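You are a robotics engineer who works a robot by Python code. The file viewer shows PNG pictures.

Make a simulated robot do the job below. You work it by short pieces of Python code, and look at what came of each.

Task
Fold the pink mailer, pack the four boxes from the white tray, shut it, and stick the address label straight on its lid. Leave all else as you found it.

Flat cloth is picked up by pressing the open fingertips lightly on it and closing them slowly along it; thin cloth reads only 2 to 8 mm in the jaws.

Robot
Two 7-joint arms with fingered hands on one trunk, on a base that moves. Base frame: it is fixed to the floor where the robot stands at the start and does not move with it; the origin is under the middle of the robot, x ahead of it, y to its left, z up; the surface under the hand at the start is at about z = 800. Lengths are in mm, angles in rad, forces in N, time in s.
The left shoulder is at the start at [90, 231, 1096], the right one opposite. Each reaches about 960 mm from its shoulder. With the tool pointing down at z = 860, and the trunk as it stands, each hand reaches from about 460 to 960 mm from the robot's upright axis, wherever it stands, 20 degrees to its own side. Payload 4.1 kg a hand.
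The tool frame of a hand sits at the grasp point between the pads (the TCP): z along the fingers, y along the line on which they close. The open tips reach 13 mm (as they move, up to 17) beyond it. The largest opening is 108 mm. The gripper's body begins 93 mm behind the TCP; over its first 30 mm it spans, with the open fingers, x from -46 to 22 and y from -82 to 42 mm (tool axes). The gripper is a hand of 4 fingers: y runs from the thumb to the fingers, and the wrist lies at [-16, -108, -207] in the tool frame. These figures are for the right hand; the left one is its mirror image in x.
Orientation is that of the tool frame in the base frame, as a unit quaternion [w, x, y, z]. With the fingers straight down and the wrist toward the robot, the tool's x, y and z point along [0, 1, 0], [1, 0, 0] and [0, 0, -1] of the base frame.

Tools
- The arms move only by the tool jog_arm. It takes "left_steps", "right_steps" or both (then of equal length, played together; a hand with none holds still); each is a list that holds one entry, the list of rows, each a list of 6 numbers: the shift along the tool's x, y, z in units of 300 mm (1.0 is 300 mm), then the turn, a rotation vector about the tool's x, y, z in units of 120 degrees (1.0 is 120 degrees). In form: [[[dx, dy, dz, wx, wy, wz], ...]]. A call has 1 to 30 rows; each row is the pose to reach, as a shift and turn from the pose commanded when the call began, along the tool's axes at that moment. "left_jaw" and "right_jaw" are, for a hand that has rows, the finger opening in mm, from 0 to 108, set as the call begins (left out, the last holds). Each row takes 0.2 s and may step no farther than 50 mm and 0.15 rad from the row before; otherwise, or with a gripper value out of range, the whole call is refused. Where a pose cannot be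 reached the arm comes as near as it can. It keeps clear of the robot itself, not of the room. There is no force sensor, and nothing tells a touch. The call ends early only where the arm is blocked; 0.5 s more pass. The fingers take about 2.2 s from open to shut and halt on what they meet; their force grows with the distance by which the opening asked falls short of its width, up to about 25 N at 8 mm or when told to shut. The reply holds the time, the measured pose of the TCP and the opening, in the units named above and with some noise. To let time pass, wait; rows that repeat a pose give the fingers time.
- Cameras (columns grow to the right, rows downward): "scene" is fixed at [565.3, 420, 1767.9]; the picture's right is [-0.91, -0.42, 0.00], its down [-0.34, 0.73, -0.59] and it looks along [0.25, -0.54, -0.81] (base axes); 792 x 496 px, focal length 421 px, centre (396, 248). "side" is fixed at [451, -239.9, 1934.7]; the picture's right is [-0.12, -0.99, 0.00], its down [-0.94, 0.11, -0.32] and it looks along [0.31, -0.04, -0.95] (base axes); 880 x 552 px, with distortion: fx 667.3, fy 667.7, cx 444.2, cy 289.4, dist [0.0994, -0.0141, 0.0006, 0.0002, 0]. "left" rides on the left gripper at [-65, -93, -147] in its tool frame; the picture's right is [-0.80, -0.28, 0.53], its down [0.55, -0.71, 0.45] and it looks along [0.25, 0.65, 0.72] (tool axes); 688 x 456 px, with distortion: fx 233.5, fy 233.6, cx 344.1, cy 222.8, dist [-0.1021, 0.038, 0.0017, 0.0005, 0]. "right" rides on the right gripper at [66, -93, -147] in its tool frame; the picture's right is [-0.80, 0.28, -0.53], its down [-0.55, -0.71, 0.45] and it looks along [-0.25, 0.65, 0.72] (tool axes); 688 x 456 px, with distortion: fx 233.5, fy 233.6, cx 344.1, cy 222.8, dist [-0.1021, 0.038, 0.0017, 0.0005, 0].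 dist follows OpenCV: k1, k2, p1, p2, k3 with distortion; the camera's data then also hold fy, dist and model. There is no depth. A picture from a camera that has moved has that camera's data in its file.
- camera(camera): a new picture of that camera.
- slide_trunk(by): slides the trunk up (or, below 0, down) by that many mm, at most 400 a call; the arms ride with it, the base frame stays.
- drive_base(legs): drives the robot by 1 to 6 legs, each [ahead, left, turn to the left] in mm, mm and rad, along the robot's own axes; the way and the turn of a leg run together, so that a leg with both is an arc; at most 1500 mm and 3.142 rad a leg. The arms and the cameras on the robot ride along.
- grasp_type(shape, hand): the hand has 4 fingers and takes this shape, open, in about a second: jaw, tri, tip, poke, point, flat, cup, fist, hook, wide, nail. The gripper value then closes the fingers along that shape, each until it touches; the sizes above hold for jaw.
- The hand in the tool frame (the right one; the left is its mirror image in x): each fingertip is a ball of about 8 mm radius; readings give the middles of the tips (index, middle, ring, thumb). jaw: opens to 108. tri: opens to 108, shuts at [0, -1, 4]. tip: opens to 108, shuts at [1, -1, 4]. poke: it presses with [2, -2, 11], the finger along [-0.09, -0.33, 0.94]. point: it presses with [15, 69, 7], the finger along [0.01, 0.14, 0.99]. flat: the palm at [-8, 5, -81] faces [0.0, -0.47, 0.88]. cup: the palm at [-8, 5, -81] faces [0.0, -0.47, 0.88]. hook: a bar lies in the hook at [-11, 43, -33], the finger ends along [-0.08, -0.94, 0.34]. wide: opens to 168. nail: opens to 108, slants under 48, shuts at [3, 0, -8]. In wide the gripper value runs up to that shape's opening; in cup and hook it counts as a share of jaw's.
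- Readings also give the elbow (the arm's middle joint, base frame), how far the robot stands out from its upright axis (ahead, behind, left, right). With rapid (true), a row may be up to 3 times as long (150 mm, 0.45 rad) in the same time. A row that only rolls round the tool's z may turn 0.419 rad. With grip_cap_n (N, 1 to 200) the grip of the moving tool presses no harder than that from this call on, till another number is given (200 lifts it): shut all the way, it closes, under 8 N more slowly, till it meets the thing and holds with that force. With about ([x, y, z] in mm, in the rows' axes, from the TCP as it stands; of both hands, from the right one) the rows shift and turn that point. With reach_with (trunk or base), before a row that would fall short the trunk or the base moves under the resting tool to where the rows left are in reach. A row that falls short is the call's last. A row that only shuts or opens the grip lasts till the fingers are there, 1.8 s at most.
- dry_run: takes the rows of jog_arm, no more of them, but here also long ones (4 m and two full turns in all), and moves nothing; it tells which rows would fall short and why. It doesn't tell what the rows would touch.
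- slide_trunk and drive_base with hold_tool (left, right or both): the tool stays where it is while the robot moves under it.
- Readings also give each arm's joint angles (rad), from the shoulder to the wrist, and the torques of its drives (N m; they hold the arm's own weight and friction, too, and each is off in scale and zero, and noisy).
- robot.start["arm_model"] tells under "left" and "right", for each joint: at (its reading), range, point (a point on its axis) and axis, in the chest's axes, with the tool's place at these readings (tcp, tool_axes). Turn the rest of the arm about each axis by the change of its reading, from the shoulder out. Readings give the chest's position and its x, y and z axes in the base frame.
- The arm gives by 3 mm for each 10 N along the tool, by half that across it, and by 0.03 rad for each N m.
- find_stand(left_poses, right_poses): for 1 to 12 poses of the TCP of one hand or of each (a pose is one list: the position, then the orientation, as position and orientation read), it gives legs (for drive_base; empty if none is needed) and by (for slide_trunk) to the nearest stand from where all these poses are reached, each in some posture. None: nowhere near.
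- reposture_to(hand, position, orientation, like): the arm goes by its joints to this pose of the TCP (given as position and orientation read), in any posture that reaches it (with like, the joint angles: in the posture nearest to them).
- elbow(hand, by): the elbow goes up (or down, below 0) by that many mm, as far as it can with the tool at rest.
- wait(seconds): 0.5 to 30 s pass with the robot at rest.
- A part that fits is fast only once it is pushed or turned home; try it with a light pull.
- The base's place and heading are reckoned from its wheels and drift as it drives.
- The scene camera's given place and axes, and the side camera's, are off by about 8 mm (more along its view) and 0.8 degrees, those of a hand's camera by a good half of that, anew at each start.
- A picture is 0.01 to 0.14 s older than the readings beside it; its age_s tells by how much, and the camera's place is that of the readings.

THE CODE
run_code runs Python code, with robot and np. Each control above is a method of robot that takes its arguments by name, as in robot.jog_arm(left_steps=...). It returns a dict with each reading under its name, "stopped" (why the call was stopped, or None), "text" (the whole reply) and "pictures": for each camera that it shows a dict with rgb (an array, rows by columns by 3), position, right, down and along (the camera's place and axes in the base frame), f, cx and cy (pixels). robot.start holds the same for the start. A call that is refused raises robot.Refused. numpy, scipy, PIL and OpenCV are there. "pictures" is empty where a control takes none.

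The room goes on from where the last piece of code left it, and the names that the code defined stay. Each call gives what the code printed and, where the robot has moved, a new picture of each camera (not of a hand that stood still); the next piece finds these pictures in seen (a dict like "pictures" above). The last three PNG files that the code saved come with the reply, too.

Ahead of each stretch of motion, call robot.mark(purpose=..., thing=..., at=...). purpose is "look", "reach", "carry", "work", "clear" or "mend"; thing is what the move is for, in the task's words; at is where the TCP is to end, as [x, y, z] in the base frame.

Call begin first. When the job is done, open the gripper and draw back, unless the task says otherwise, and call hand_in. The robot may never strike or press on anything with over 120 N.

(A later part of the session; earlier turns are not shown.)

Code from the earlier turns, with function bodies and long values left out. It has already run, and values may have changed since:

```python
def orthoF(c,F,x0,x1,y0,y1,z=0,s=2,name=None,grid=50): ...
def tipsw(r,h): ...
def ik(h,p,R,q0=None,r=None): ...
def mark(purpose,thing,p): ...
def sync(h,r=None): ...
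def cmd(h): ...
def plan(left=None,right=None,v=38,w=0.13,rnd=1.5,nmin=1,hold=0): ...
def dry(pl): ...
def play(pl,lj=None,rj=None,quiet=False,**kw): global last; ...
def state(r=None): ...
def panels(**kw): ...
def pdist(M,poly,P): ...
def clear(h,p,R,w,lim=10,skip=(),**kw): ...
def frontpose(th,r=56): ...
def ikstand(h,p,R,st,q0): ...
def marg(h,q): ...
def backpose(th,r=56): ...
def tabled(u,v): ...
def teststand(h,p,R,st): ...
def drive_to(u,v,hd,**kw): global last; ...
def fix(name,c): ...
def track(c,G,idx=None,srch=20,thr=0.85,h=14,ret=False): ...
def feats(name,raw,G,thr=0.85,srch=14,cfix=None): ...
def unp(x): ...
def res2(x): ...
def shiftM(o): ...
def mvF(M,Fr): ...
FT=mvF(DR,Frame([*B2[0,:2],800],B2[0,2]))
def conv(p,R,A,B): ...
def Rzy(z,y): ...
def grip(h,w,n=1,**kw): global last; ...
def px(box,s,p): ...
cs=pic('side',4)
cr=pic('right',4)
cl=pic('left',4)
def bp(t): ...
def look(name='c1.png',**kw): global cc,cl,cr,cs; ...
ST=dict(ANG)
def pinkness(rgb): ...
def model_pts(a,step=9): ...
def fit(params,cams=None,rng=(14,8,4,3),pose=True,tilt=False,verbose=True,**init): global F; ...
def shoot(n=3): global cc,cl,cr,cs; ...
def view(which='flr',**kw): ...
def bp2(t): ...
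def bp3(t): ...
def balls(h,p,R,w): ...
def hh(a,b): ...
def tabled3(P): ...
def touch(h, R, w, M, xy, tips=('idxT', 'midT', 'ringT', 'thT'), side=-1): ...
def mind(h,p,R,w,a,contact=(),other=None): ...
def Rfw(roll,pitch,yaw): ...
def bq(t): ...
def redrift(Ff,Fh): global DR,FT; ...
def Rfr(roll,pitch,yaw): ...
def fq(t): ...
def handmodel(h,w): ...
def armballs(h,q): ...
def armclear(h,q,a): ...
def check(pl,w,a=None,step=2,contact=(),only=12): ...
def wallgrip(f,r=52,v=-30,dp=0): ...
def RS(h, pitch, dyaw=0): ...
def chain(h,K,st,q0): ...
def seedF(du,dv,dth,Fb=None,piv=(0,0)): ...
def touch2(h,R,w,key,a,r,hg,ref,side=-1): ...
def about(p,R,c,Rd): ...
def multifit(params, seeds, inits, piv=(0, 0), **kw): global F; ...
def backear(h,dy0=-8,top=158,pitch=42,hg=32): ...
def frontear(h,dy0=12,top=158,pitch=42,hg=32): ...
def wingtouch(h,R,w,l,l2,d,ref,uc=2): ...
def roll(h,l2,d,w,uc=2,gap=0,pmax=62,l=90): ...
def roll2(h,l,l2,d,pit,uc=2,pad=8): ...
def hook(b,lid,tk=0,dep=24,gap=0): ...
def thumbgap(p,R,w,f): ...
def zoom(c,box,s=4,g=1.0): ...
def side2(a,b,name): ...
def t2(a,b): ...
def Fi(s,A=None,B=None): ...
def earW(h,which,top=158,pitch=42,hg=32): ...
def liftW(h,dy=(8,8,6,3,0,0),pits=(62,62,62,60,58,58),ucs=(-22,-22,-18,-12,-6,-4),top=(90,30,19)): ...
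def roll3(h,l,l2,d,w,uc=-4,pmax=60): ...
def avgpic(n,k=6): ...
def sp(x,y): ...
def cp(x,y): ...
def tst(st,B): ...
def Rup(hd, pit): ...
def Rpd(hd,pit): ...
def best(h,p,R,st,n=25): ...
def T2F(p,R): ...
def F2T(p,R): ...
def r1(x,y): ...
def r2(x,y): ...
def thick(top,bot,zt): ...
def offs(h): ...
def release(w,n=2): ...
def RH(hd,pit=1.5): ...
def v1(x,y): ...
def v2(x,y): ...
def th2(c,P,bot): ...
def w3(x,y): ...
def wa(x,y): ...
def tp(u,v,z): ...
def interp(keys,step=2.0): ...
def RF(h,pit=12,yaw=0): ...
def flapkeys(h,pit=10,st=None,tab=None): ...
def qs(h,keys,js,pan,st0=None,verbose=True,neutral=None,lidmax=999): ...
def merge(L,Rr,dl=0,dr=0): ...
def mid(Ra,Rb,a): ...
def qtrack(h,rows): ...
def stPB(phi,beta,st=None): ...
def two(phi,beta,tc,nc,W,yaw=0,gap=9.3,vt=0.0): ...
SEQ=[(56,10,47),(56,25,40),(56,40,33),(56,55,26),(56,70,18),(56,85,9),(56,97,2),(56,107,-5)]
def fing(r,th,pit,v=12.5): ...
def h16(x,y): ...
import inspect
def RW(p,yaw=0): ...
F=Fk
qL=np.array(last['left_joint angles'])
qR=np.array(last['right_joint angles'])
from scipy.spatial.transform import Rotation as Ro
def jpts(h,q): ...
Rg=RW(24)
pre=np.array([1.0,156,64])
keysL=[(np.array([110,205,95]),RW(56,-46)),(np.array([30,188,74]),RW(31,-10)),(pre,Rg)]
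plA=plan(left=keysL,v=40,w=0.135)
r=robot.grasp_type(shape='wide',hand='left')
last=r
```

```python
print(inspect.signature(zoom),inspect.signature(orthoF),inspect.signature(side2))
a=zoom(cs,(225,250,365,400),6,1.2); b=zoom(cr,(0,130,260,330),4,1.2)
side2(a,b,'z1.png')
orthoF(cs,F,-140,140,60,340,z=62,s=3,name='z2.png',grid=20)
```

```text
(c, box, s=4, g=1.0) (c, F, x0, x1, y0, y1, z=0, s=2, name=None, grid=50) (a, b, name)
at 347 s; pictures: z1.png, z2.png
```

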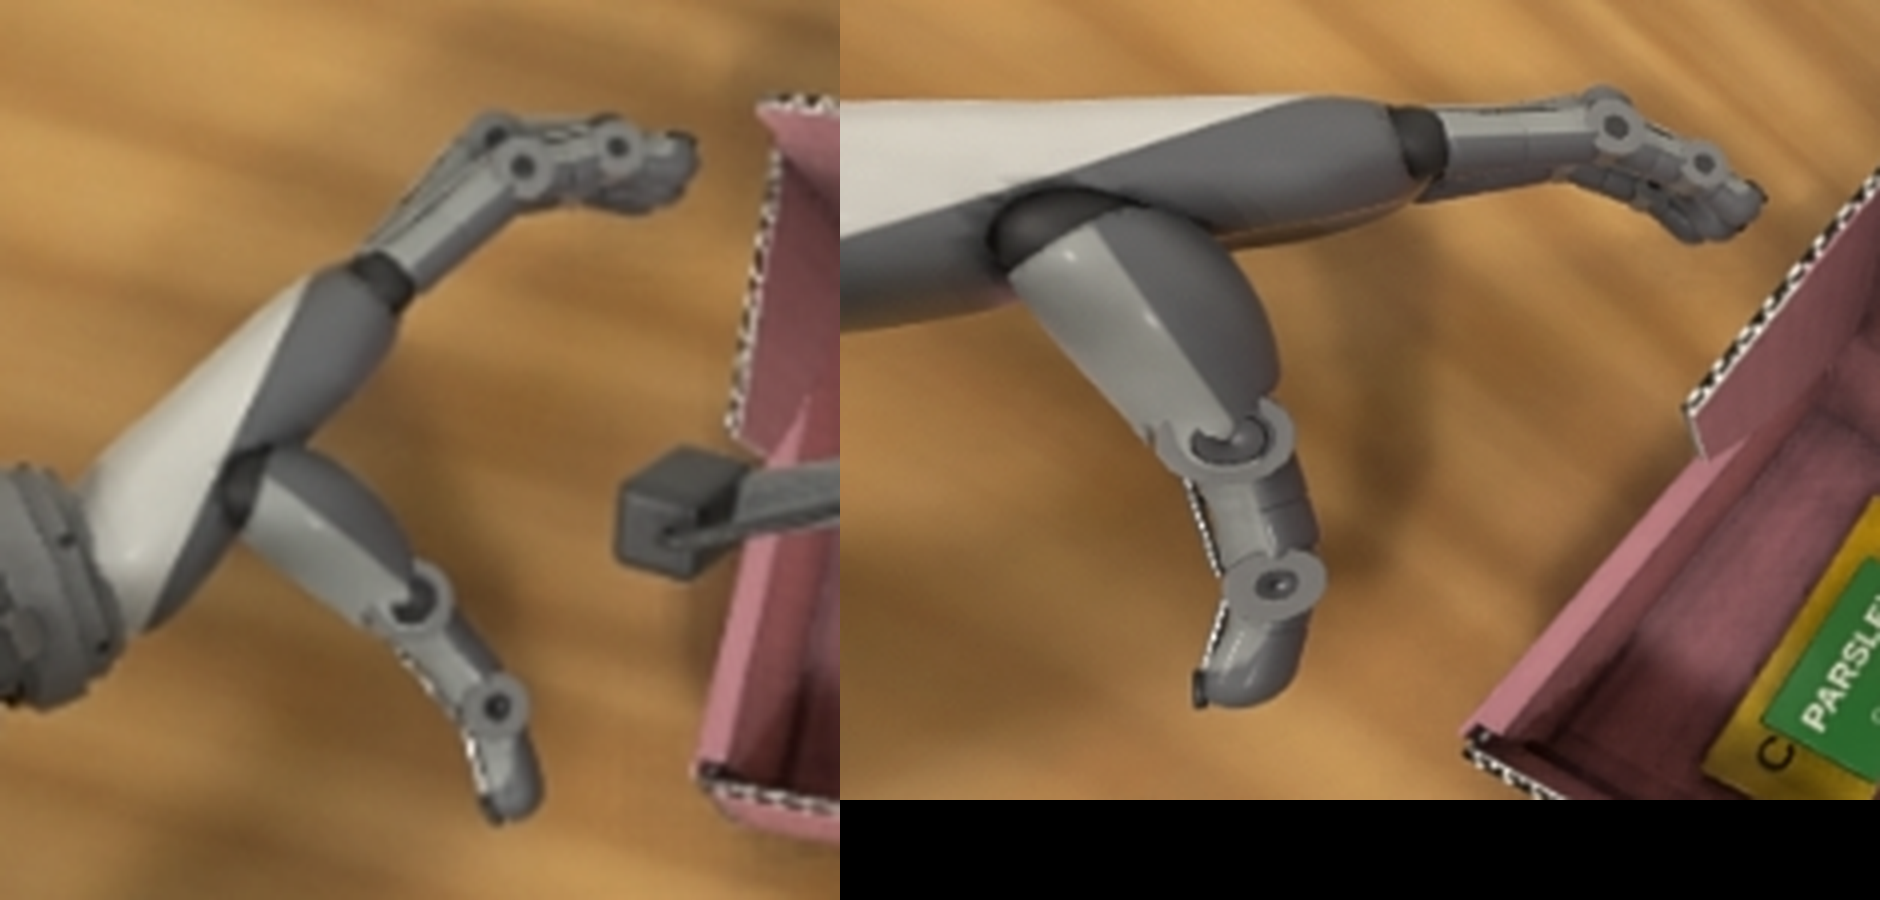

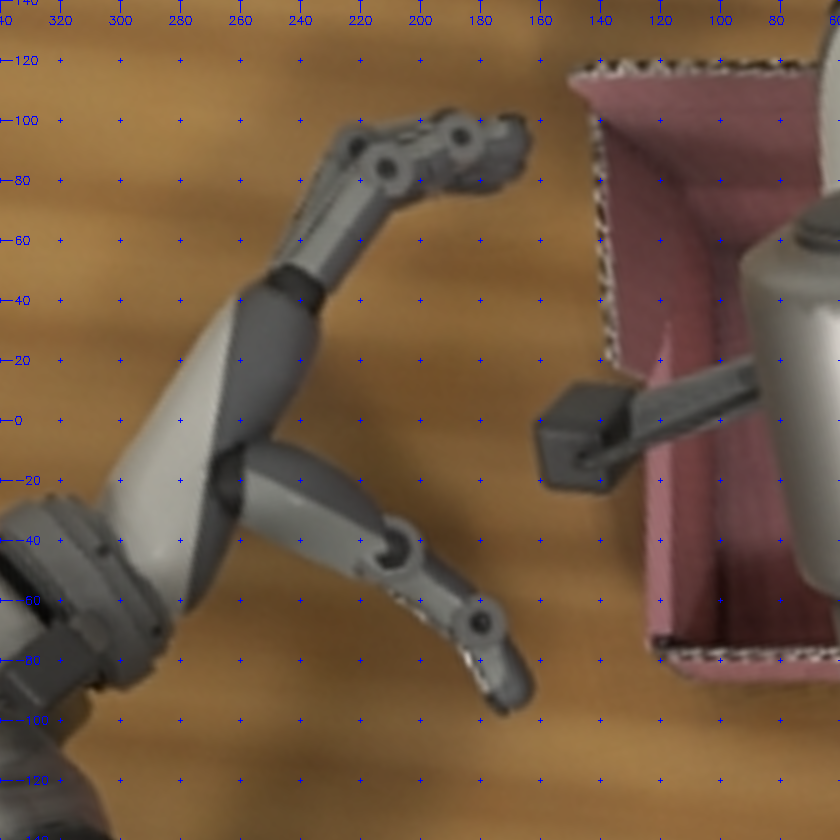

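```python
print(last['trunk travel left (down, up)'], last['chest position'], last['robot x, y, heading'])
print(np.round(RS('left',60),2))
ks=[fing(*a) for a in [(134,31,-6),(134,42,-13),(134,51.5,-18)]]+[two(ph,be,73+8.9*np.sin(np.radians(ps)),8.9*np.cos(np.radians(ps)),96,8)[:2] for ph,be,ps in SEQ]+[two(ph,be,tc,9,96,8)[:2] for ph,be,tc in [(59,107,65),(63,106,56),(67,104,48)]]
qR=np.array(last['right_joint angles']); qL=np.array(last['left_joint angles'])
for du,dv,dT in [(0,0,0),(0,0,80),(0,0,150),(0,0,220),(0,0,-100),(40,0,0),(60,0,0),(40,0,80)]:
    q=qR.copy(); ms=[]
    for p,R in ks:
        q,pe,re_=ik('right',p+np.array([du,dv,-dT]),R,q); ms.append(round(float(marg('right',q)),2) if pe<1 else -1)
    ql,pe,re_=ik('left',np.array([du,135,60.-dT]),RS('left',55),np.array([0.3,0.4,-0.4,1.9,1.2,-0.6,-0.7]))
    print(du,dv,dT,ms,'L',np.round(ql,2),round(pe,1),round(float(marg('left',ql)),2))
for w in (4,30,50,70):
    b=balls('left',np.zeros(3),np.eye(3),w)
    if w==4: print(type(b), b if isinstance(b,list) and len(b)<3 else '')
print(b)
```

```text
[-704.0, 236.0] [221.1, 9.5, 1194.3] [212.8, 9.5, -0.362]
[[ 1.    0.    0.  ]
 [ 0.   -0.5  -0.87]
 [ 0.    0.87 -0.5 ]]
0 0 0 [0.2, 0.22, 0.24, 0.33, 0.2, 0.13, -1, 0.12, 0.19, 0.25, 0.31, 0.31, 0.31, 0.28] L [ 0.26  0.39 -0.08  1.73  1.94 -1.29 -1.2 ] 0.0 0.72
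0 0 80 [0.26, 0.27, 0.28, 0.37, 0.27, 0.22, 0.23, 0.3, 0.38, 0.43, 0.47, 0.48, 0.48, 0.48] L [ 0.26  0.34 -0.1   1.5   1.94 -1.35 -1.42] 0.0 0.66
0 0 150 [0.35, 0.35, 0.37, 0.45, 0.37, 0.35, 0.39, 0.47, 0.53, 0.58, 0.62, 0.62, 0.63, 0.63] L [ 0.3   0.29 -0.09  1.24  1.93 -1.42 -1.63] 0.0 0.58
0 0 220 [0.48, 0.48, 0.5, 0.57, 0.51, 0.51, 0.57, 0.64, 0.71, 0.74, 0.73, 0.73, 0.74, 0.74] L [ 0.41  0.23 -0.04  0.84  1.88 -1.53 -1.89] 0.0 0.34
0 0 -100 [0.22, 0.25, 0.26, 0.36, 0.21, -1, -1, -1, -1, -1, 0.12, 0.13, 0.14, 0.15] L [ 0.32  0.45 -0.03  1.92  1.93 -1.23 -0.94] 0.0 0.69
40 0 0 [0.33, 0.34, 0.36, 0.46, 0.33, 0.24, 0.21, 0.22, 0.28, 0.33, 0.37, 0.38, 0.38, 0.38] L [ 0.36  0.38 -0.06  1.58  1.94 -1.33 -1.24] 0.0 0.68
60 0 0 [0.39, 0.41, 0.42, 0.53, 0.39, 0.3, 0.26, 0.28, 0.33, 0.38, 0.43, 0.43, 0.44, 0.44] L [ 0.41  0.37 -0.05  1.49  1.94 -1.35 -1.27] 0.0 0.66
40 0 80 [0.38, 0.39, 0.4, 0.5, 0.39, 0.33, 0.33, 0.38, 0.45, 0.51, 0.55, 0.56, 0.56, 0.56] L [ 0.37  0.33 -0.07  1.34  1.94 -1.39 -1.46] 0.0 0.61
<class 'tuple'> 
(array([[ -12.  ,   33.  ,  -86.  ],
       [ -11.75,   35.67,  -77.83],
       [ -11.5 ,   38.33,  -69.67],
       [ -11.25,   41.  ,  -61.5 ],
       [ -11.  ,   43.67,  -53.33],
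       [ -10.75,   46.33,  -45.17],
       [ -10.5 ,   49.  ,  -37.  ],
       [ -10.5 ,   49.  ,  -37.  ],
       [ -10.  ,   49.  ,  -28.  ],
       [  -9.5 ,   49.  ,  -19.  ],
       [  -9.  ,   49.  ,  -10.  ],
       [  -9.  ,   49.  ,  -10.  ],
       [  -9.  ,   44.8 ,   -0.2 ],
       [  -9.  ,   43.  ,    4.  ],
       [  10.  ,   36.5 ,  -89.5 ],
       [  10.  ,   39.75,  -81.45],
       [  10.  ,   43.  ,  -73.4 ],
       [  10.  ,   46.25,  -65.35],
       [  10.  ,   49.5 ,  -57.3 ],
       [  10.  ,   52.75,  -49.25],
       [  10.  ,   56.  ,  -41.2 ],
       [  10.  ,   56.  ,  -41.2 ],
       [  10.  ,   55.53,  -31.73],
       [  10.  ,   55.07,  -22.27],
       [  10.  ,   54.6 ,  -12.8 ],
       [  10.  ,   54.6 ,  -12.8 ],
       [  10.  ,   46.48,   -1.04],
       [  10.  ,   43.  ,    4.  ],
       [  32.  ,   34.5 ,  -87.5 ],
       [  31.67,   37.42,  -79.38],
       [  31.33,   40.33,  -71.27],
       [  31.  ,   43.25,  -63.15],
       [  30.67,   46.17,  -55.03],
       [  30.33,   49.08,  -46.92],
       [  30.  ,   52.  ,  -38.8 ],
       [  30.  ,   52.  ,  -38.8 ],
       [  29.  ,   51.7 ,  -27.  ],
       [  28.  ,   51.4 ,  -15.2 ],
       [  28.  ,   51.4 ,  -15.2 ],
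       [  28.  ,   45.52,   -4.56],
       [  28.  ,   43.  ,    0.  ],
       [   0.  ,  -30.  , -100.  ],
       [   0.  ,  -32.4 ,  -91.6 ],
       [   0.  ,  -34.8 ,  -83.2 ],
       [   0.  ,  -37.2 ,  -74.8 ],
       [   0.  ,  -39.6 ,  -66.4 ],
       [   0.  ,  -42.  ,  -58.  ],
       [   0.  ,  -42.  ,  -58.  ],
       [   0.  ,  -42.5 ,  -49.75],
       [   0.  ,  -43.  ,  -41.5 ],
       [   0.  ,  -43.5 ,  -33.25],
       [   0.  ,  -44.  ,  -25.  ],
       [   0.  ,  -44.  ,  -25.  ],
       [   1.75,  -43.83,  -15.2 ],
       [   3.5 ,  -43.65,   -5.4 ],
       [   5.  ,  -43.5 ,    3.  ],
       [  -6.  ,   25.  ,  -94.  ],
       [  -5.18,   17.78,  -98.  ],
       [  -4.36,   10.56, -102.  ],
       [  -3.53,    3.33, -106.  ],
       [  -2.71,   -3.89, -110.  ],
       [  -1.89,  -11.11, -114.  ],
       [  -1.07,  -18.33, -118.  ],
       [  -0.24,  -25.56, -122.  ],
       [   0.58,  -32.78, -126.  ],
       [   1.4 ,  -40.  , -130.  ],
       [  12.  ,   25.  ,  -94.  ],
       [  12.02,   17.78,  -98.  ],
       [  12.04,   10.56, -102.  ],
       [  12.07,    3.33, -106.  ],
       [  12.09,   -3.89, -110.  ],
       [  12.11,  -11.11, -114.  ],
       [  12.13,  -18.33, -118.  ],
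       [  12.16,  -25.56, -122.  ],
       [  12.18,  -32.78, -126.  ],
       [  12.2 ,  -40.  , -130.  ],
       [  32.  ,   25.  ,  -94.  ],
       [  31.13,   17.78,  -98.  ],
       [  30.27,   10.56, -102.  ],
       [  29.4 ,    3.33, -106.  ],
       [  28.53,   -3.89, -110.  ],
       [  27.67,  -11.11, -114.  ],
       [  26.8 ,  -18.33, -118.  ],
       [  25.93,  -25.56, -122.  ],
       [  25.07,  -32.78, -126.  ],
       [  24.2 ,  -40.  , -130.  ],
       [  16.  ,  -55.  , -138.  ],
       [  16.  ,  -60.  , -144.75],
       [  16.  ,  -65.  , -151.5 ],
       [  16.  ,  -70.  , -158.25],
       [  16.  ,  -75.  , -165.  ],
       [  16.  , -108.  , -207.  ],
       [ -66.  ,  -95.  , -150.  ],
       [  16.  , -126.21, -230.84]]), array([10.  ,  9.83,  9.67,  9.5 ,  9.33,  9.17,  9.  ,  9.  ,  8.67,  8.33,  8.  ,  8.  ,  8.  ,  8.  , 10.  ,  9.83,  9.67,  9.5 ,  9.33,  9.17,  9.  ,
        9.  ,  8.67,  8.33,  8.  ,  8.  ,  8.  ,  8.  , 10.  ,  9.83,  9.67,  9.5 ,  9.33,  9.17,  9.  ,  9.  ,  8.5 ,  8.  ,  8.  ,  8.  ,  8.  , 18.  ,
       17.  , 16.  , 15.  , 14.  , 13.  , 12.  , 11.5 , 11.  , 10.5 , 10.  , 10.  ,  9.5 ,  9.  , 11.  , 15.  , 16.  , 17.  , 18.  , 19.  , 20.  , 21.  ,
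       22.  , 23.  , 24.  , 15.  , 16.  , 17.  , 18.  , 19.  , 20.  , 21.  , 22.  , 23.  , 24.  , 15.  , 16.  , 17.  , 18.  , 19.  , 20.  , 21.  , 22.  ,
       23.  , 24.  , 36.  , 36.  , 36.  , 36.  , 36.  , 45.  , 20.  , 43.  ]), ['idx1', 'idx1', 'idx1', 'idx1', 'idx1', 'idx1', 'idx1', 'idx2', 'idx2', 'idx2', 'idx2', 'idx3', 'idx3', 'idxT', 'mid1', 'mid1', 'mid1', 'mid1', 'mid1', 'mid1', 'mid1', 'mid2', 'mid2', 'mid2', 'mid2', 'mid3', 'mid3', 'midT', 'ring1', 'ring1', 'ring1', 'ring1', 'ring1', 'ring1', 'ring1', 'ring2', 'ring2', 'ring2', 'ring3', 'ring3', 'ringT', 'th1', 'th1', 'th1', 'th1', 'th1', 'th1', 'th2', 'th2', 'th2', 'th2', 'th2', 'th3', 'th3', 'th3', 'thT', 'palm', 'palm', 'palm', 'palm', 'palm', 'palm', 'palm', 'palm', 'palm', 'palm', 'palm', 'palm', 'palm', 'palm', 'palm', 'palm', 'palm', 'palm', 'palm', 'palm', 'palm', 'palm', 'palm', 'palm', 'palm', 'palm', 'palm', 'palm', 'palm', 'palm', 'flange', 'flange', 'flange', 'flange', 'flange', 'wrist', 'cam', 'wrist'])
at 347 s; pictures: none, as the robot has not moved
```

```python
mark('reach','pink mailer',np.array([-10,136,56.]))
r=robot.slide_trunk(by=130,hold_tool='both'); last=r; print(r['stopped'])
r=robot.grasp_type(shape='jaw',hand='left'); last=r
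state()
print(cmd('left'),cmd('right'))
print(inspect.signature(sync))
shoot()
Fk=F; STk=dict(ST)
fit(['lid','tuck','f','b'])
view()
```

```text
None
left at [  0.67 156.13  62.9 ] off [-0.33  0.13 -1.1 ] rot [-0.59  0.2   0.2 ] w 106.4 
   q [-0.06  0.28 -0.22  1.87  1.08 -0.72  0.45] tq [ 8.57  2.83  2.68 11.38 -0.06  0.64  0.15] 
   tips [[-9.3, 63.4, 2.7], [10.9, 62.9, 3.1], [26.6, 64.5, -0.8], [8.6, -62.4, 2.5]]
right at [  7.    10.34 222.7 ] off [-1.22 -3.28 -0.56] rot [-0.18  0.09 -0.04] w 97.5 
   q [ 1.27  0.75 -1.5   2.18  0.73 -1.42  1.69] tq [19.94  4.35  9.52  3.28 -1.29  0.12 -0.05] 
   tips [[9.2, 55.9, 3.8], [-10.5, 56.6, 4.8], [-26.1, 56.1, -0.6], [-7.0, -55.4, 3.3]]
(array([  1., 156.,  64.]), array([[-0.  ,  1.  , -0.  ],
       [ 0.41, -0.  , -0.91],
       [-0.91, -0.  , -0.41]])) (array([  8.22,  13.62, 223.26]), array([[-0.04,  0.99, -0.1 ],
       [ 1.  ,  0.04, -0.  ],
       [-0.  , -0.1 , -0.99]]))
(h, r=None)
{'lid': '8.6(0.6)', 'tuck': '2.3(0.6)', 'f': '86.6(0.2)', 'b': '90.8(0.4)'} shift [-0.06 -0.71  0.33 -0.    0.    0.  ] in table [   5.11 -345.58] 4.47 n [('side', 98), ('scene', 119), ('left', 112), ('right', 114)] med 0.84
at 350 s; pictures: scene, left, side, c1.png, c2.png, c3.png
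```

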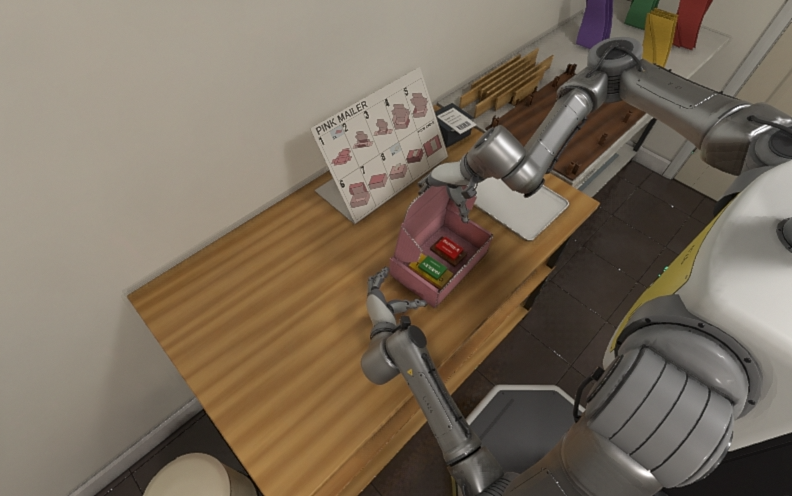

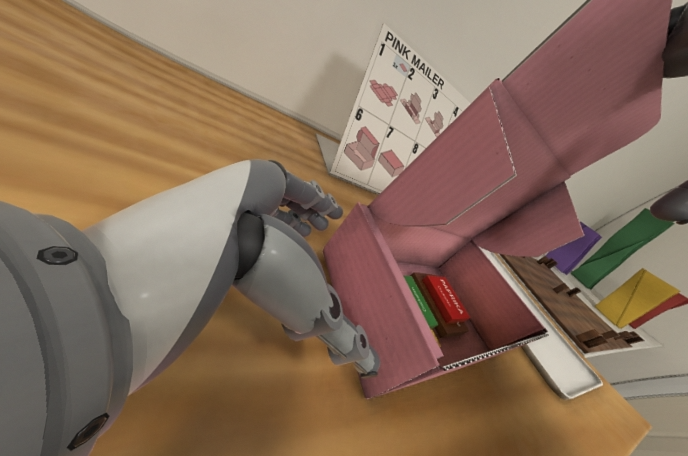

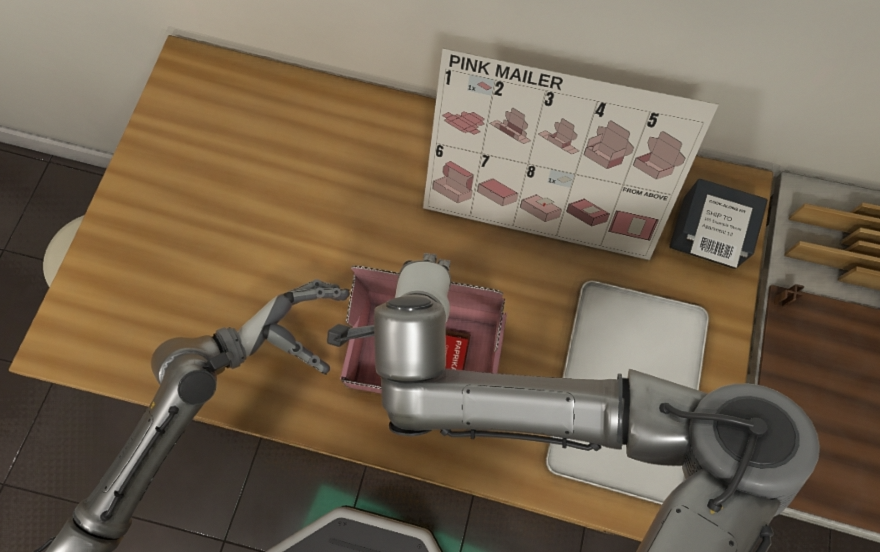

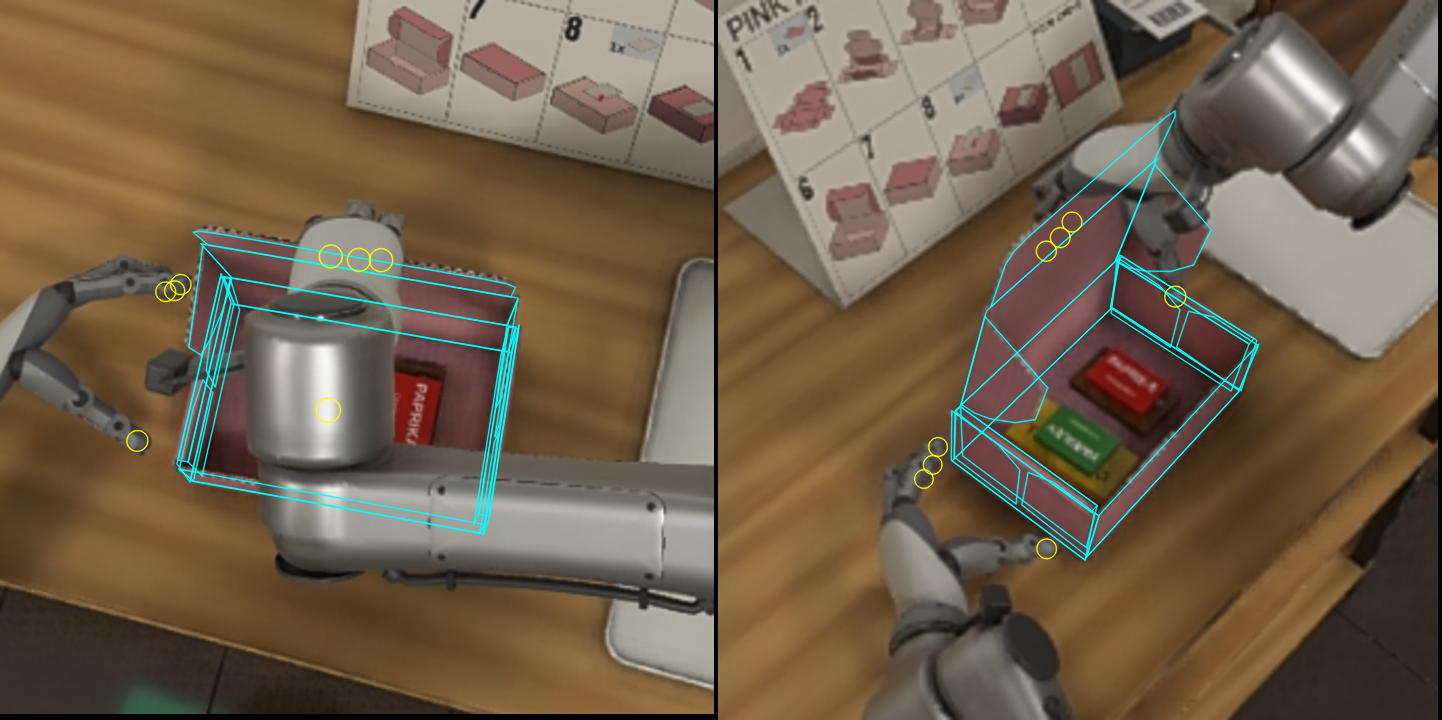

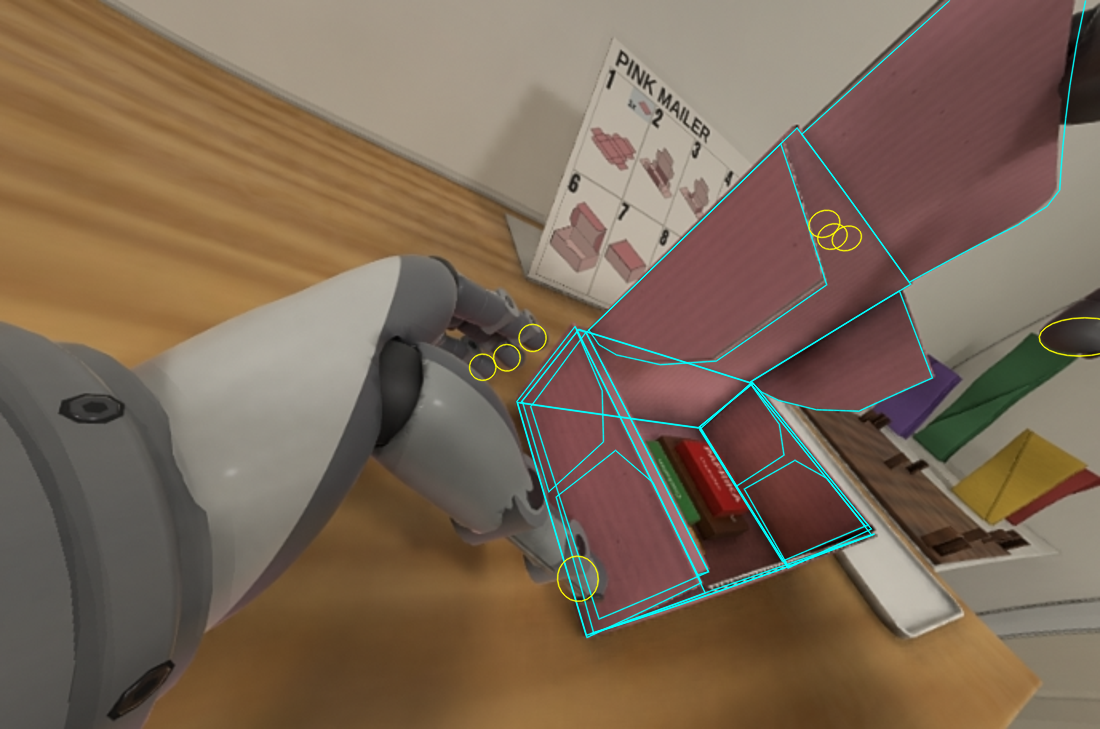

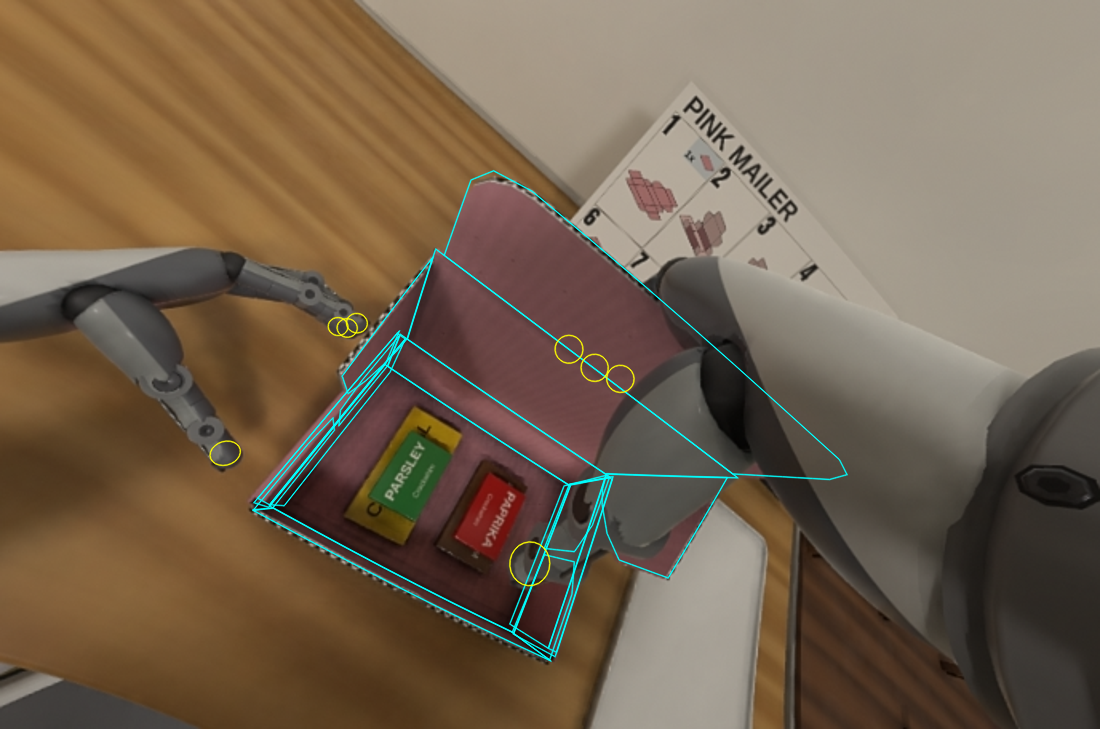

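```python
sync('left'); sync('right')
P=panels(**ST)
for k,(M,poly) in P.items():
    pts=np.array([(M@np.r_[p[0],p[1],0,1])[:3] if len(p)==2 else (M@np.r_[p,1])[:3] for p in poly])
    print(k,np.round(pts.min(0),1),np.round(pts.max(0),1))
Rp=RS('left',55); tipT=np.array([9.5,38,4.])
def pressL(u,v,z): return np.array([u,v,z])-Rp@tipT
pa=pressL(0,120,99)
R0=cmd('left')[1]
keysL=[(np.array([-4,160,78.]),mid(R0,Rp,0.5)),(pa,Rp)]
plB=plan(left=keysL,v=30,w=0.14)
qtrack('left',plB['left']); dry(plB); check(plB,{'left':80,'right':96},only=25)
print(pa)
```

```text
base [ -76. -120.    1.] [ 76. 120.   1.]
f [ -80.6 -117.     1. ] [-76.  117.   78.9]
b [  74.9 -117.     1. ] [ 76. 117.  79.]
fl [-80.5 117.    3.5] [ -3.3 117.   77.7]
fr [ -80.5 -117.     3.5] [  -3.3 -117.    77.7]
bl [  2.2 117.    2.5] [ 76. 117.  77.]
br [   2.2 -117.     2.5] [  76. -117.   77.]
lid [  50.5 -110.    79. ] [ 74.9 110.  227. ]
tuck [  35.7 -105.   227. ] [ 50.5 105.  298.5]
dl [-12.5 110.   81. ] [ 74.6 110.  219.1]
dr [ -12.5 -110.    81. ] [  74.6 -110.   219.1]
l [-77.  119.3   1. ] [ 77. 120.  79.]
ls [-74.  111.3  79. ] [ 74.  119.3  79. ]
li [-74.  111.1   4. ] [ 74.  111.3  79. ]
r [ -77. -120.    1.] [  77.  -119.3   79. ]
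rs [ -74.  -119.3   79. ] [  74.  -111.3   79. ]
ri [ -74.  -111.3    4. ] [  74.  -111.3   79. ]
left 0 [-0.01  0.44 -0.39  1.85  1.14 -0.52  0.5 ] 0.76
left 3 [ 0.    0.36 -0.19  1.75  1.6  -0.75 -0.29] 0.76
left 6 [ 0.07  0.28 -0.03  1.63  1.77 -1.06 -0.81] 0.68
left 9 [ 0.17  0.29 -0.02  1.49  1.88 -1.28 -1.24] 0.69
left 12 [ 0.24  0.33 -0.09  1.41  1.94 -1.39 -1.53] 0.62
rows 13 every row is in reach
left fingertips at the last pose, as now bent (base frame): [[731.0, -119.0, 920.0], [749.0, -125.0, 920.0], [766.0, -127.0, 924.0], [768.0, -54.0, 819.0]]
l 0 [  1. 157.  64.] (20.2, 'idxT-l') 
l 2 [ -1. 158.  69.] (16.6, 'idxT-ls') 
l 4 [ -3. 159.  74.] (18.7, 'midT-ls') 
l 6 [ -4. 159.  77.] (14.3, 'idxT-dl') 
l 8 [ -6. 154.  75.] (7.0, 'idxT-dl') 
l 10 [ -8. 148.  72.] (2.4, 'midT-dl') 
l 12 [-10. 145.  70.] (-1.5, 'ringT-dl') 
[ -9.5  145.07  70.17]
at 350 s; pictures: scene, side
```

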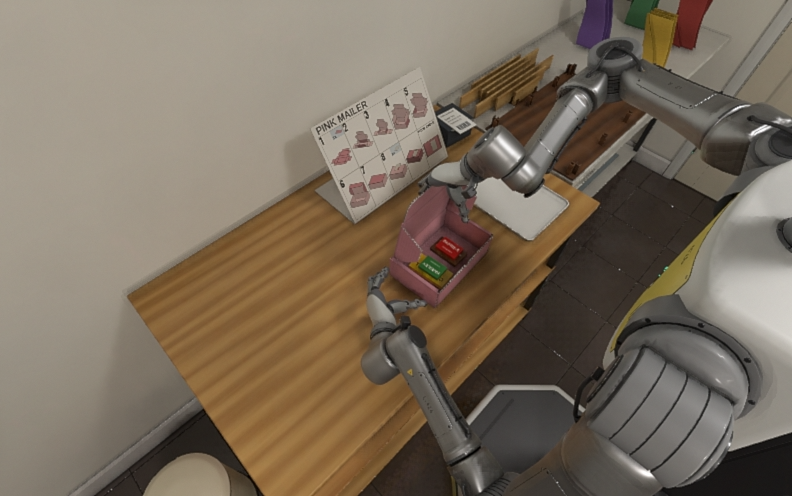

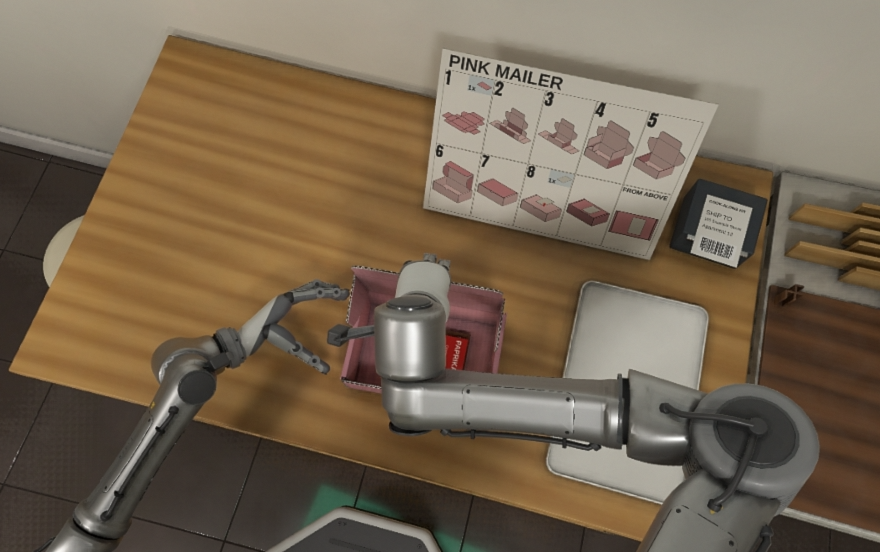

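```python
pa=pressL(0,121,97)
keysL=[(np.array([-4,160,78.]),mid(R0,Rp,0.5)),(pa,Rp)]
plB=plan(left=keysL,v=30,w=0.14)
play(plB,lj=60,quiet=True); state()
print(np.round([F.l(t) for t in tipsw(last,'left')],1))
shoot(); view()
```

```text
left at [ -9.99 145.14  67.9 ] off [-0.49 -0.93 -0.27] rot [ 0.15  0.06 -0.19] w 60.2 
   q [ 0.23  0.34 -0.1   1.42  1.95 -1.39 -1.53] tq [14.32  5.97  3.4   9.78  1.36  0.01  0.26] 
   tips [[-9.1, 36.7, 3.8], [9.7, 37.9, 3.9], [27.1, 37.6, 0.1], [3.3, -38.0, 2.7]]
right at [  7.79  11.2  223.6 ] off [0.67 0.19 0.9 ] rot [-0.09  0.07  0.  ] w 97.4 
   q [ 1.28  0.75 -1.5   2.18  0.73 -1.42  1.69] tq [20.05  4.85  9.36  3.3  -1.24  0.16 -0.06] 
   tips [[9.2, 55.9, 3.8], [-10.5, 56.6, 4.8], [-26.1, 56.1, -0.6], [-7.0, -55.4, 3.3]]
[[-19.1 120.9  95.7]
 [ -0.3 120.1  96.6]
 [ 17.1 123.3  98.6]
 [ -6.7 164.8  35.3]]
at 353 s; pictures: scene, left, side, c1.png, c2.png, c3.png
```

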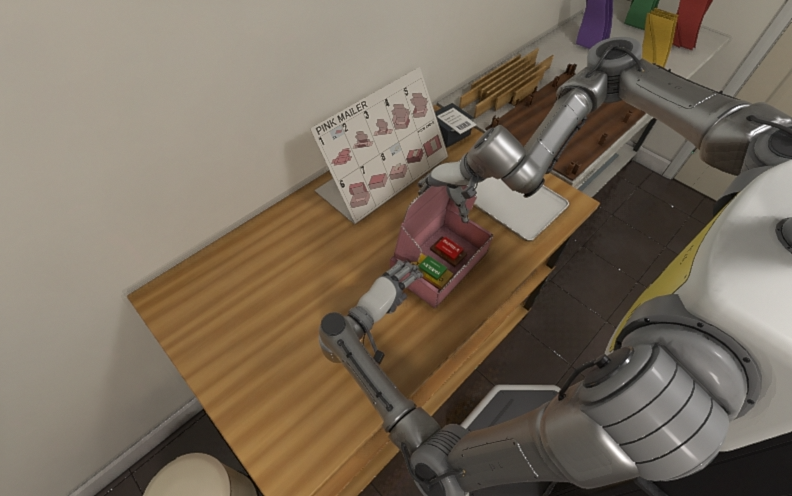

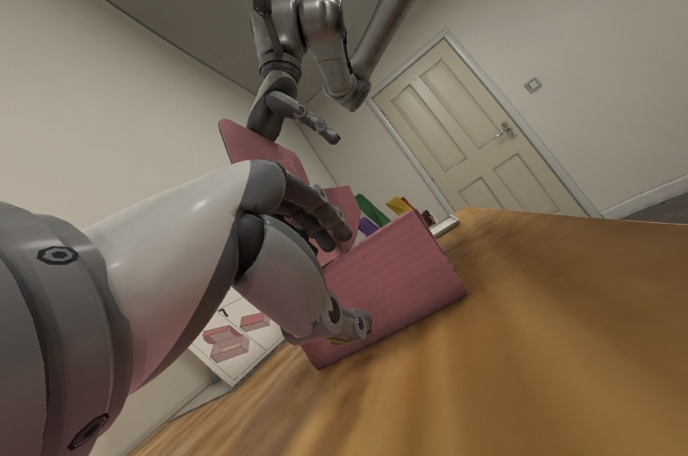

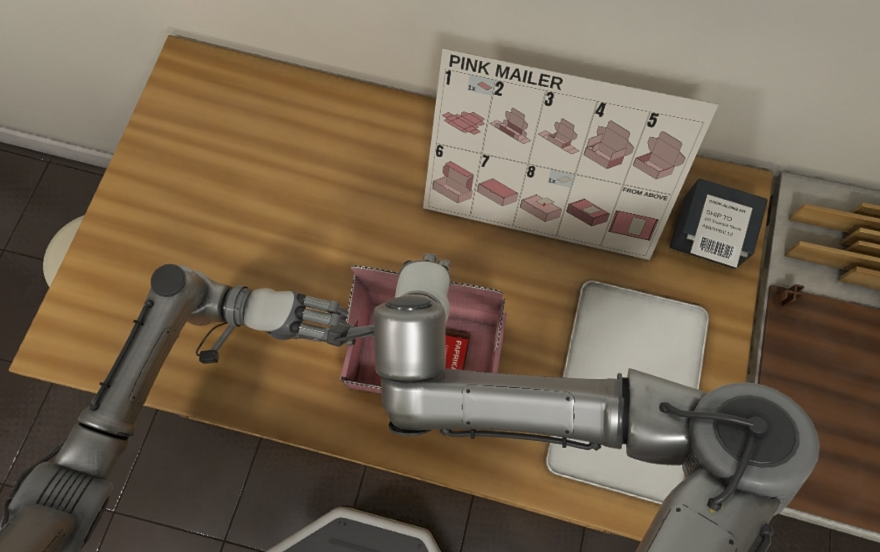

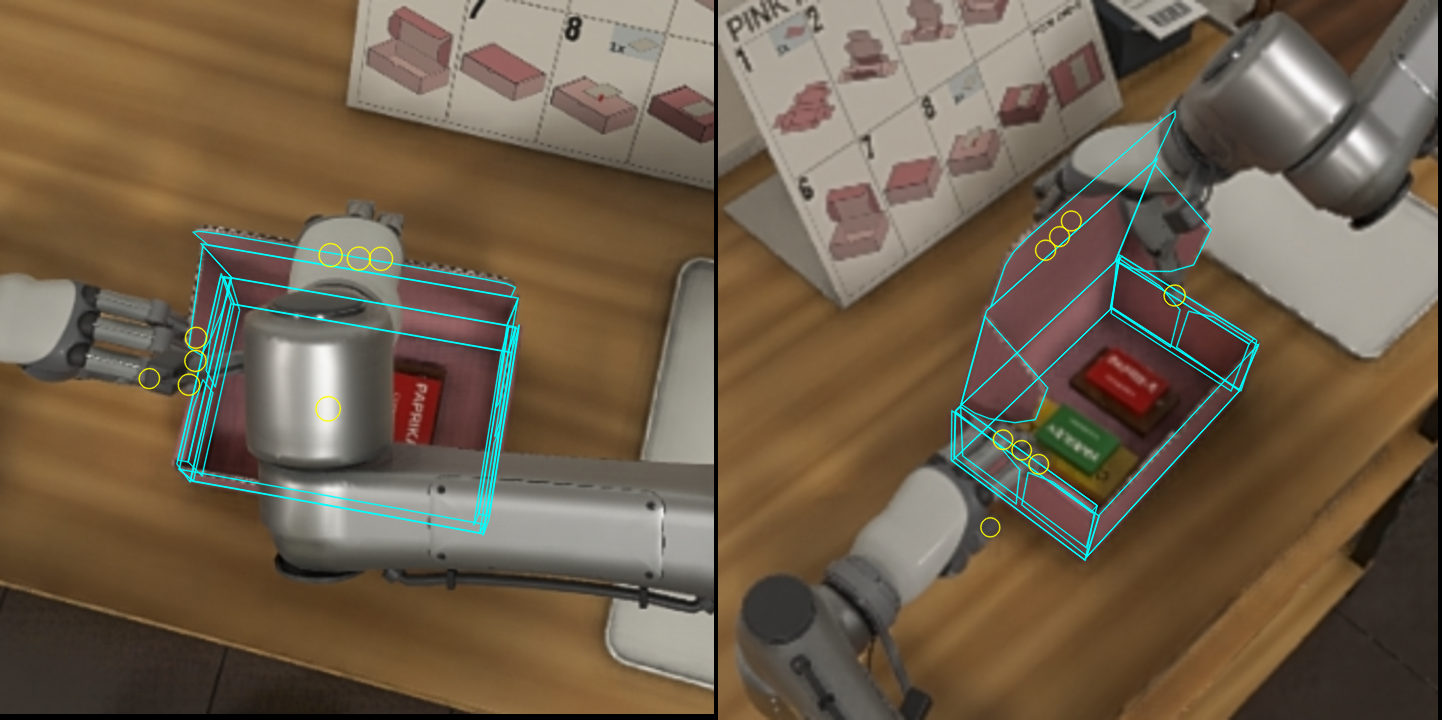

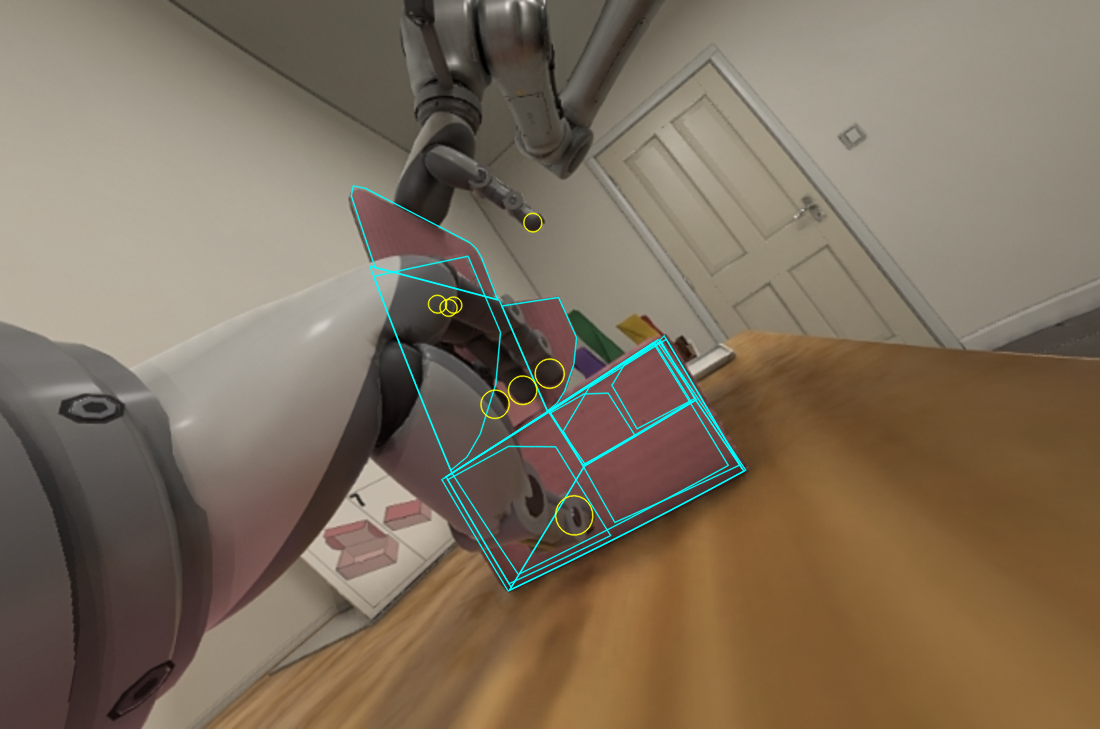

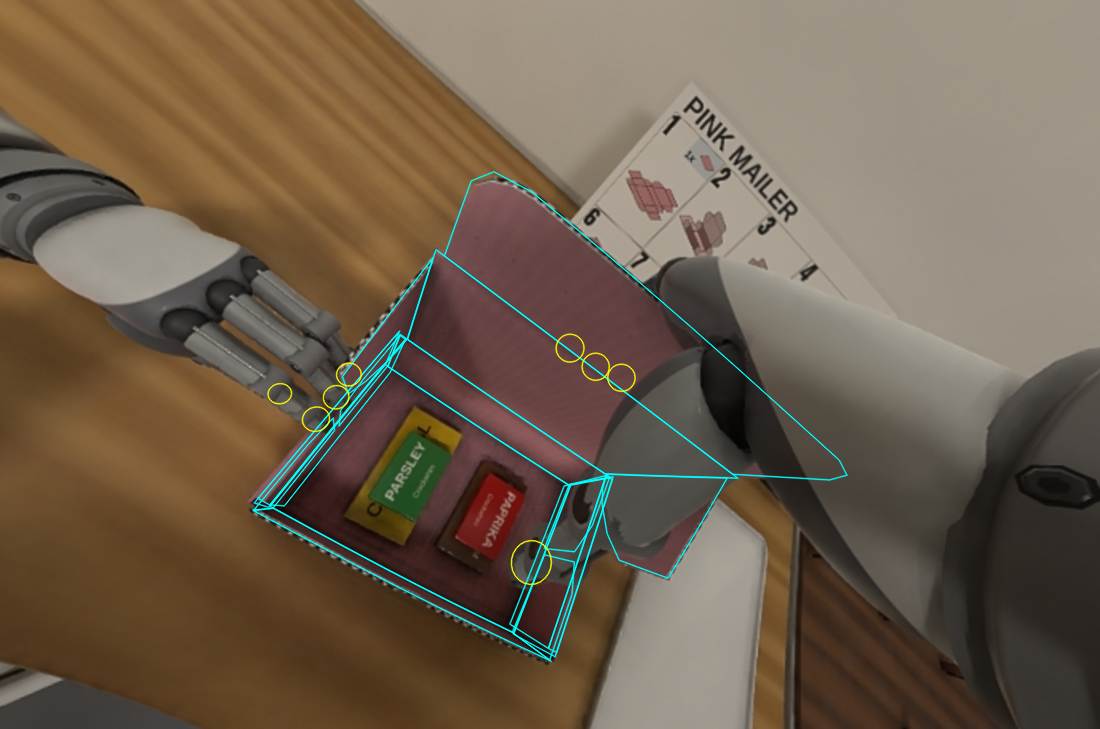

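```python
mark('work','pink mailer',pressL(0,120,82))
plC=plan(left=[(pressL(0,119,89),Rp,8),(pressL(0,120,82),Rp,4)],rnd=0)
play(plC,quiet=True); state()
print(np.round([F.l(t) for t in tipsw(last,'left')],1))
shoot()
a=zoom(cr,(120,170,300,350),5,1.2); b=zoom(cl,(260,170,440,350),5,1.3); side2(a,b,'z1.png')
```

```text
left at [ -9.02 144.69  56.5 ] off [ 0.48 -0.38  3.33] rot [-0.34 -0.11 -0.14] w 64.1 
   q [ 0.25  0.32 -0.09  1.36  1.96 -1.41 -1.58] tq [11.34  5.39  1.77  6.54 -0.67 -0.19  0.14] 
   tips [[-10.2, 41.2, 3.8], [9.6, 41.3, 3.9], [27.1, 37.6, 0.1], [3.3, -38.0, 2.7]]
right at [  7.5   11.12 223.6 ] off [0.38 0.11 0.9 ] rot [-0.09  0.07  0.  ] w 97.2 
   q [ 1.27  0.75 -1.5   2.18  0.73 -1.42  1.69] tq [20.03  4.22  9.47  3.48 -1.28  0.14 -0.06] 
   tips [[9.2, 55.9, 3.8], [-10.5, 56.6, 4.8], [-26.1, 56.1, -0.6], [-7.0, -55.4, 3.3]]
[[-19.3 118.2  88.2]
 [  0.5 118.   88.3]
 [ 18.  123.2  87.4]
 [ -5.6 164.1  23.7]]
at 354 s; pictures: scene, left, side, z1.png
```

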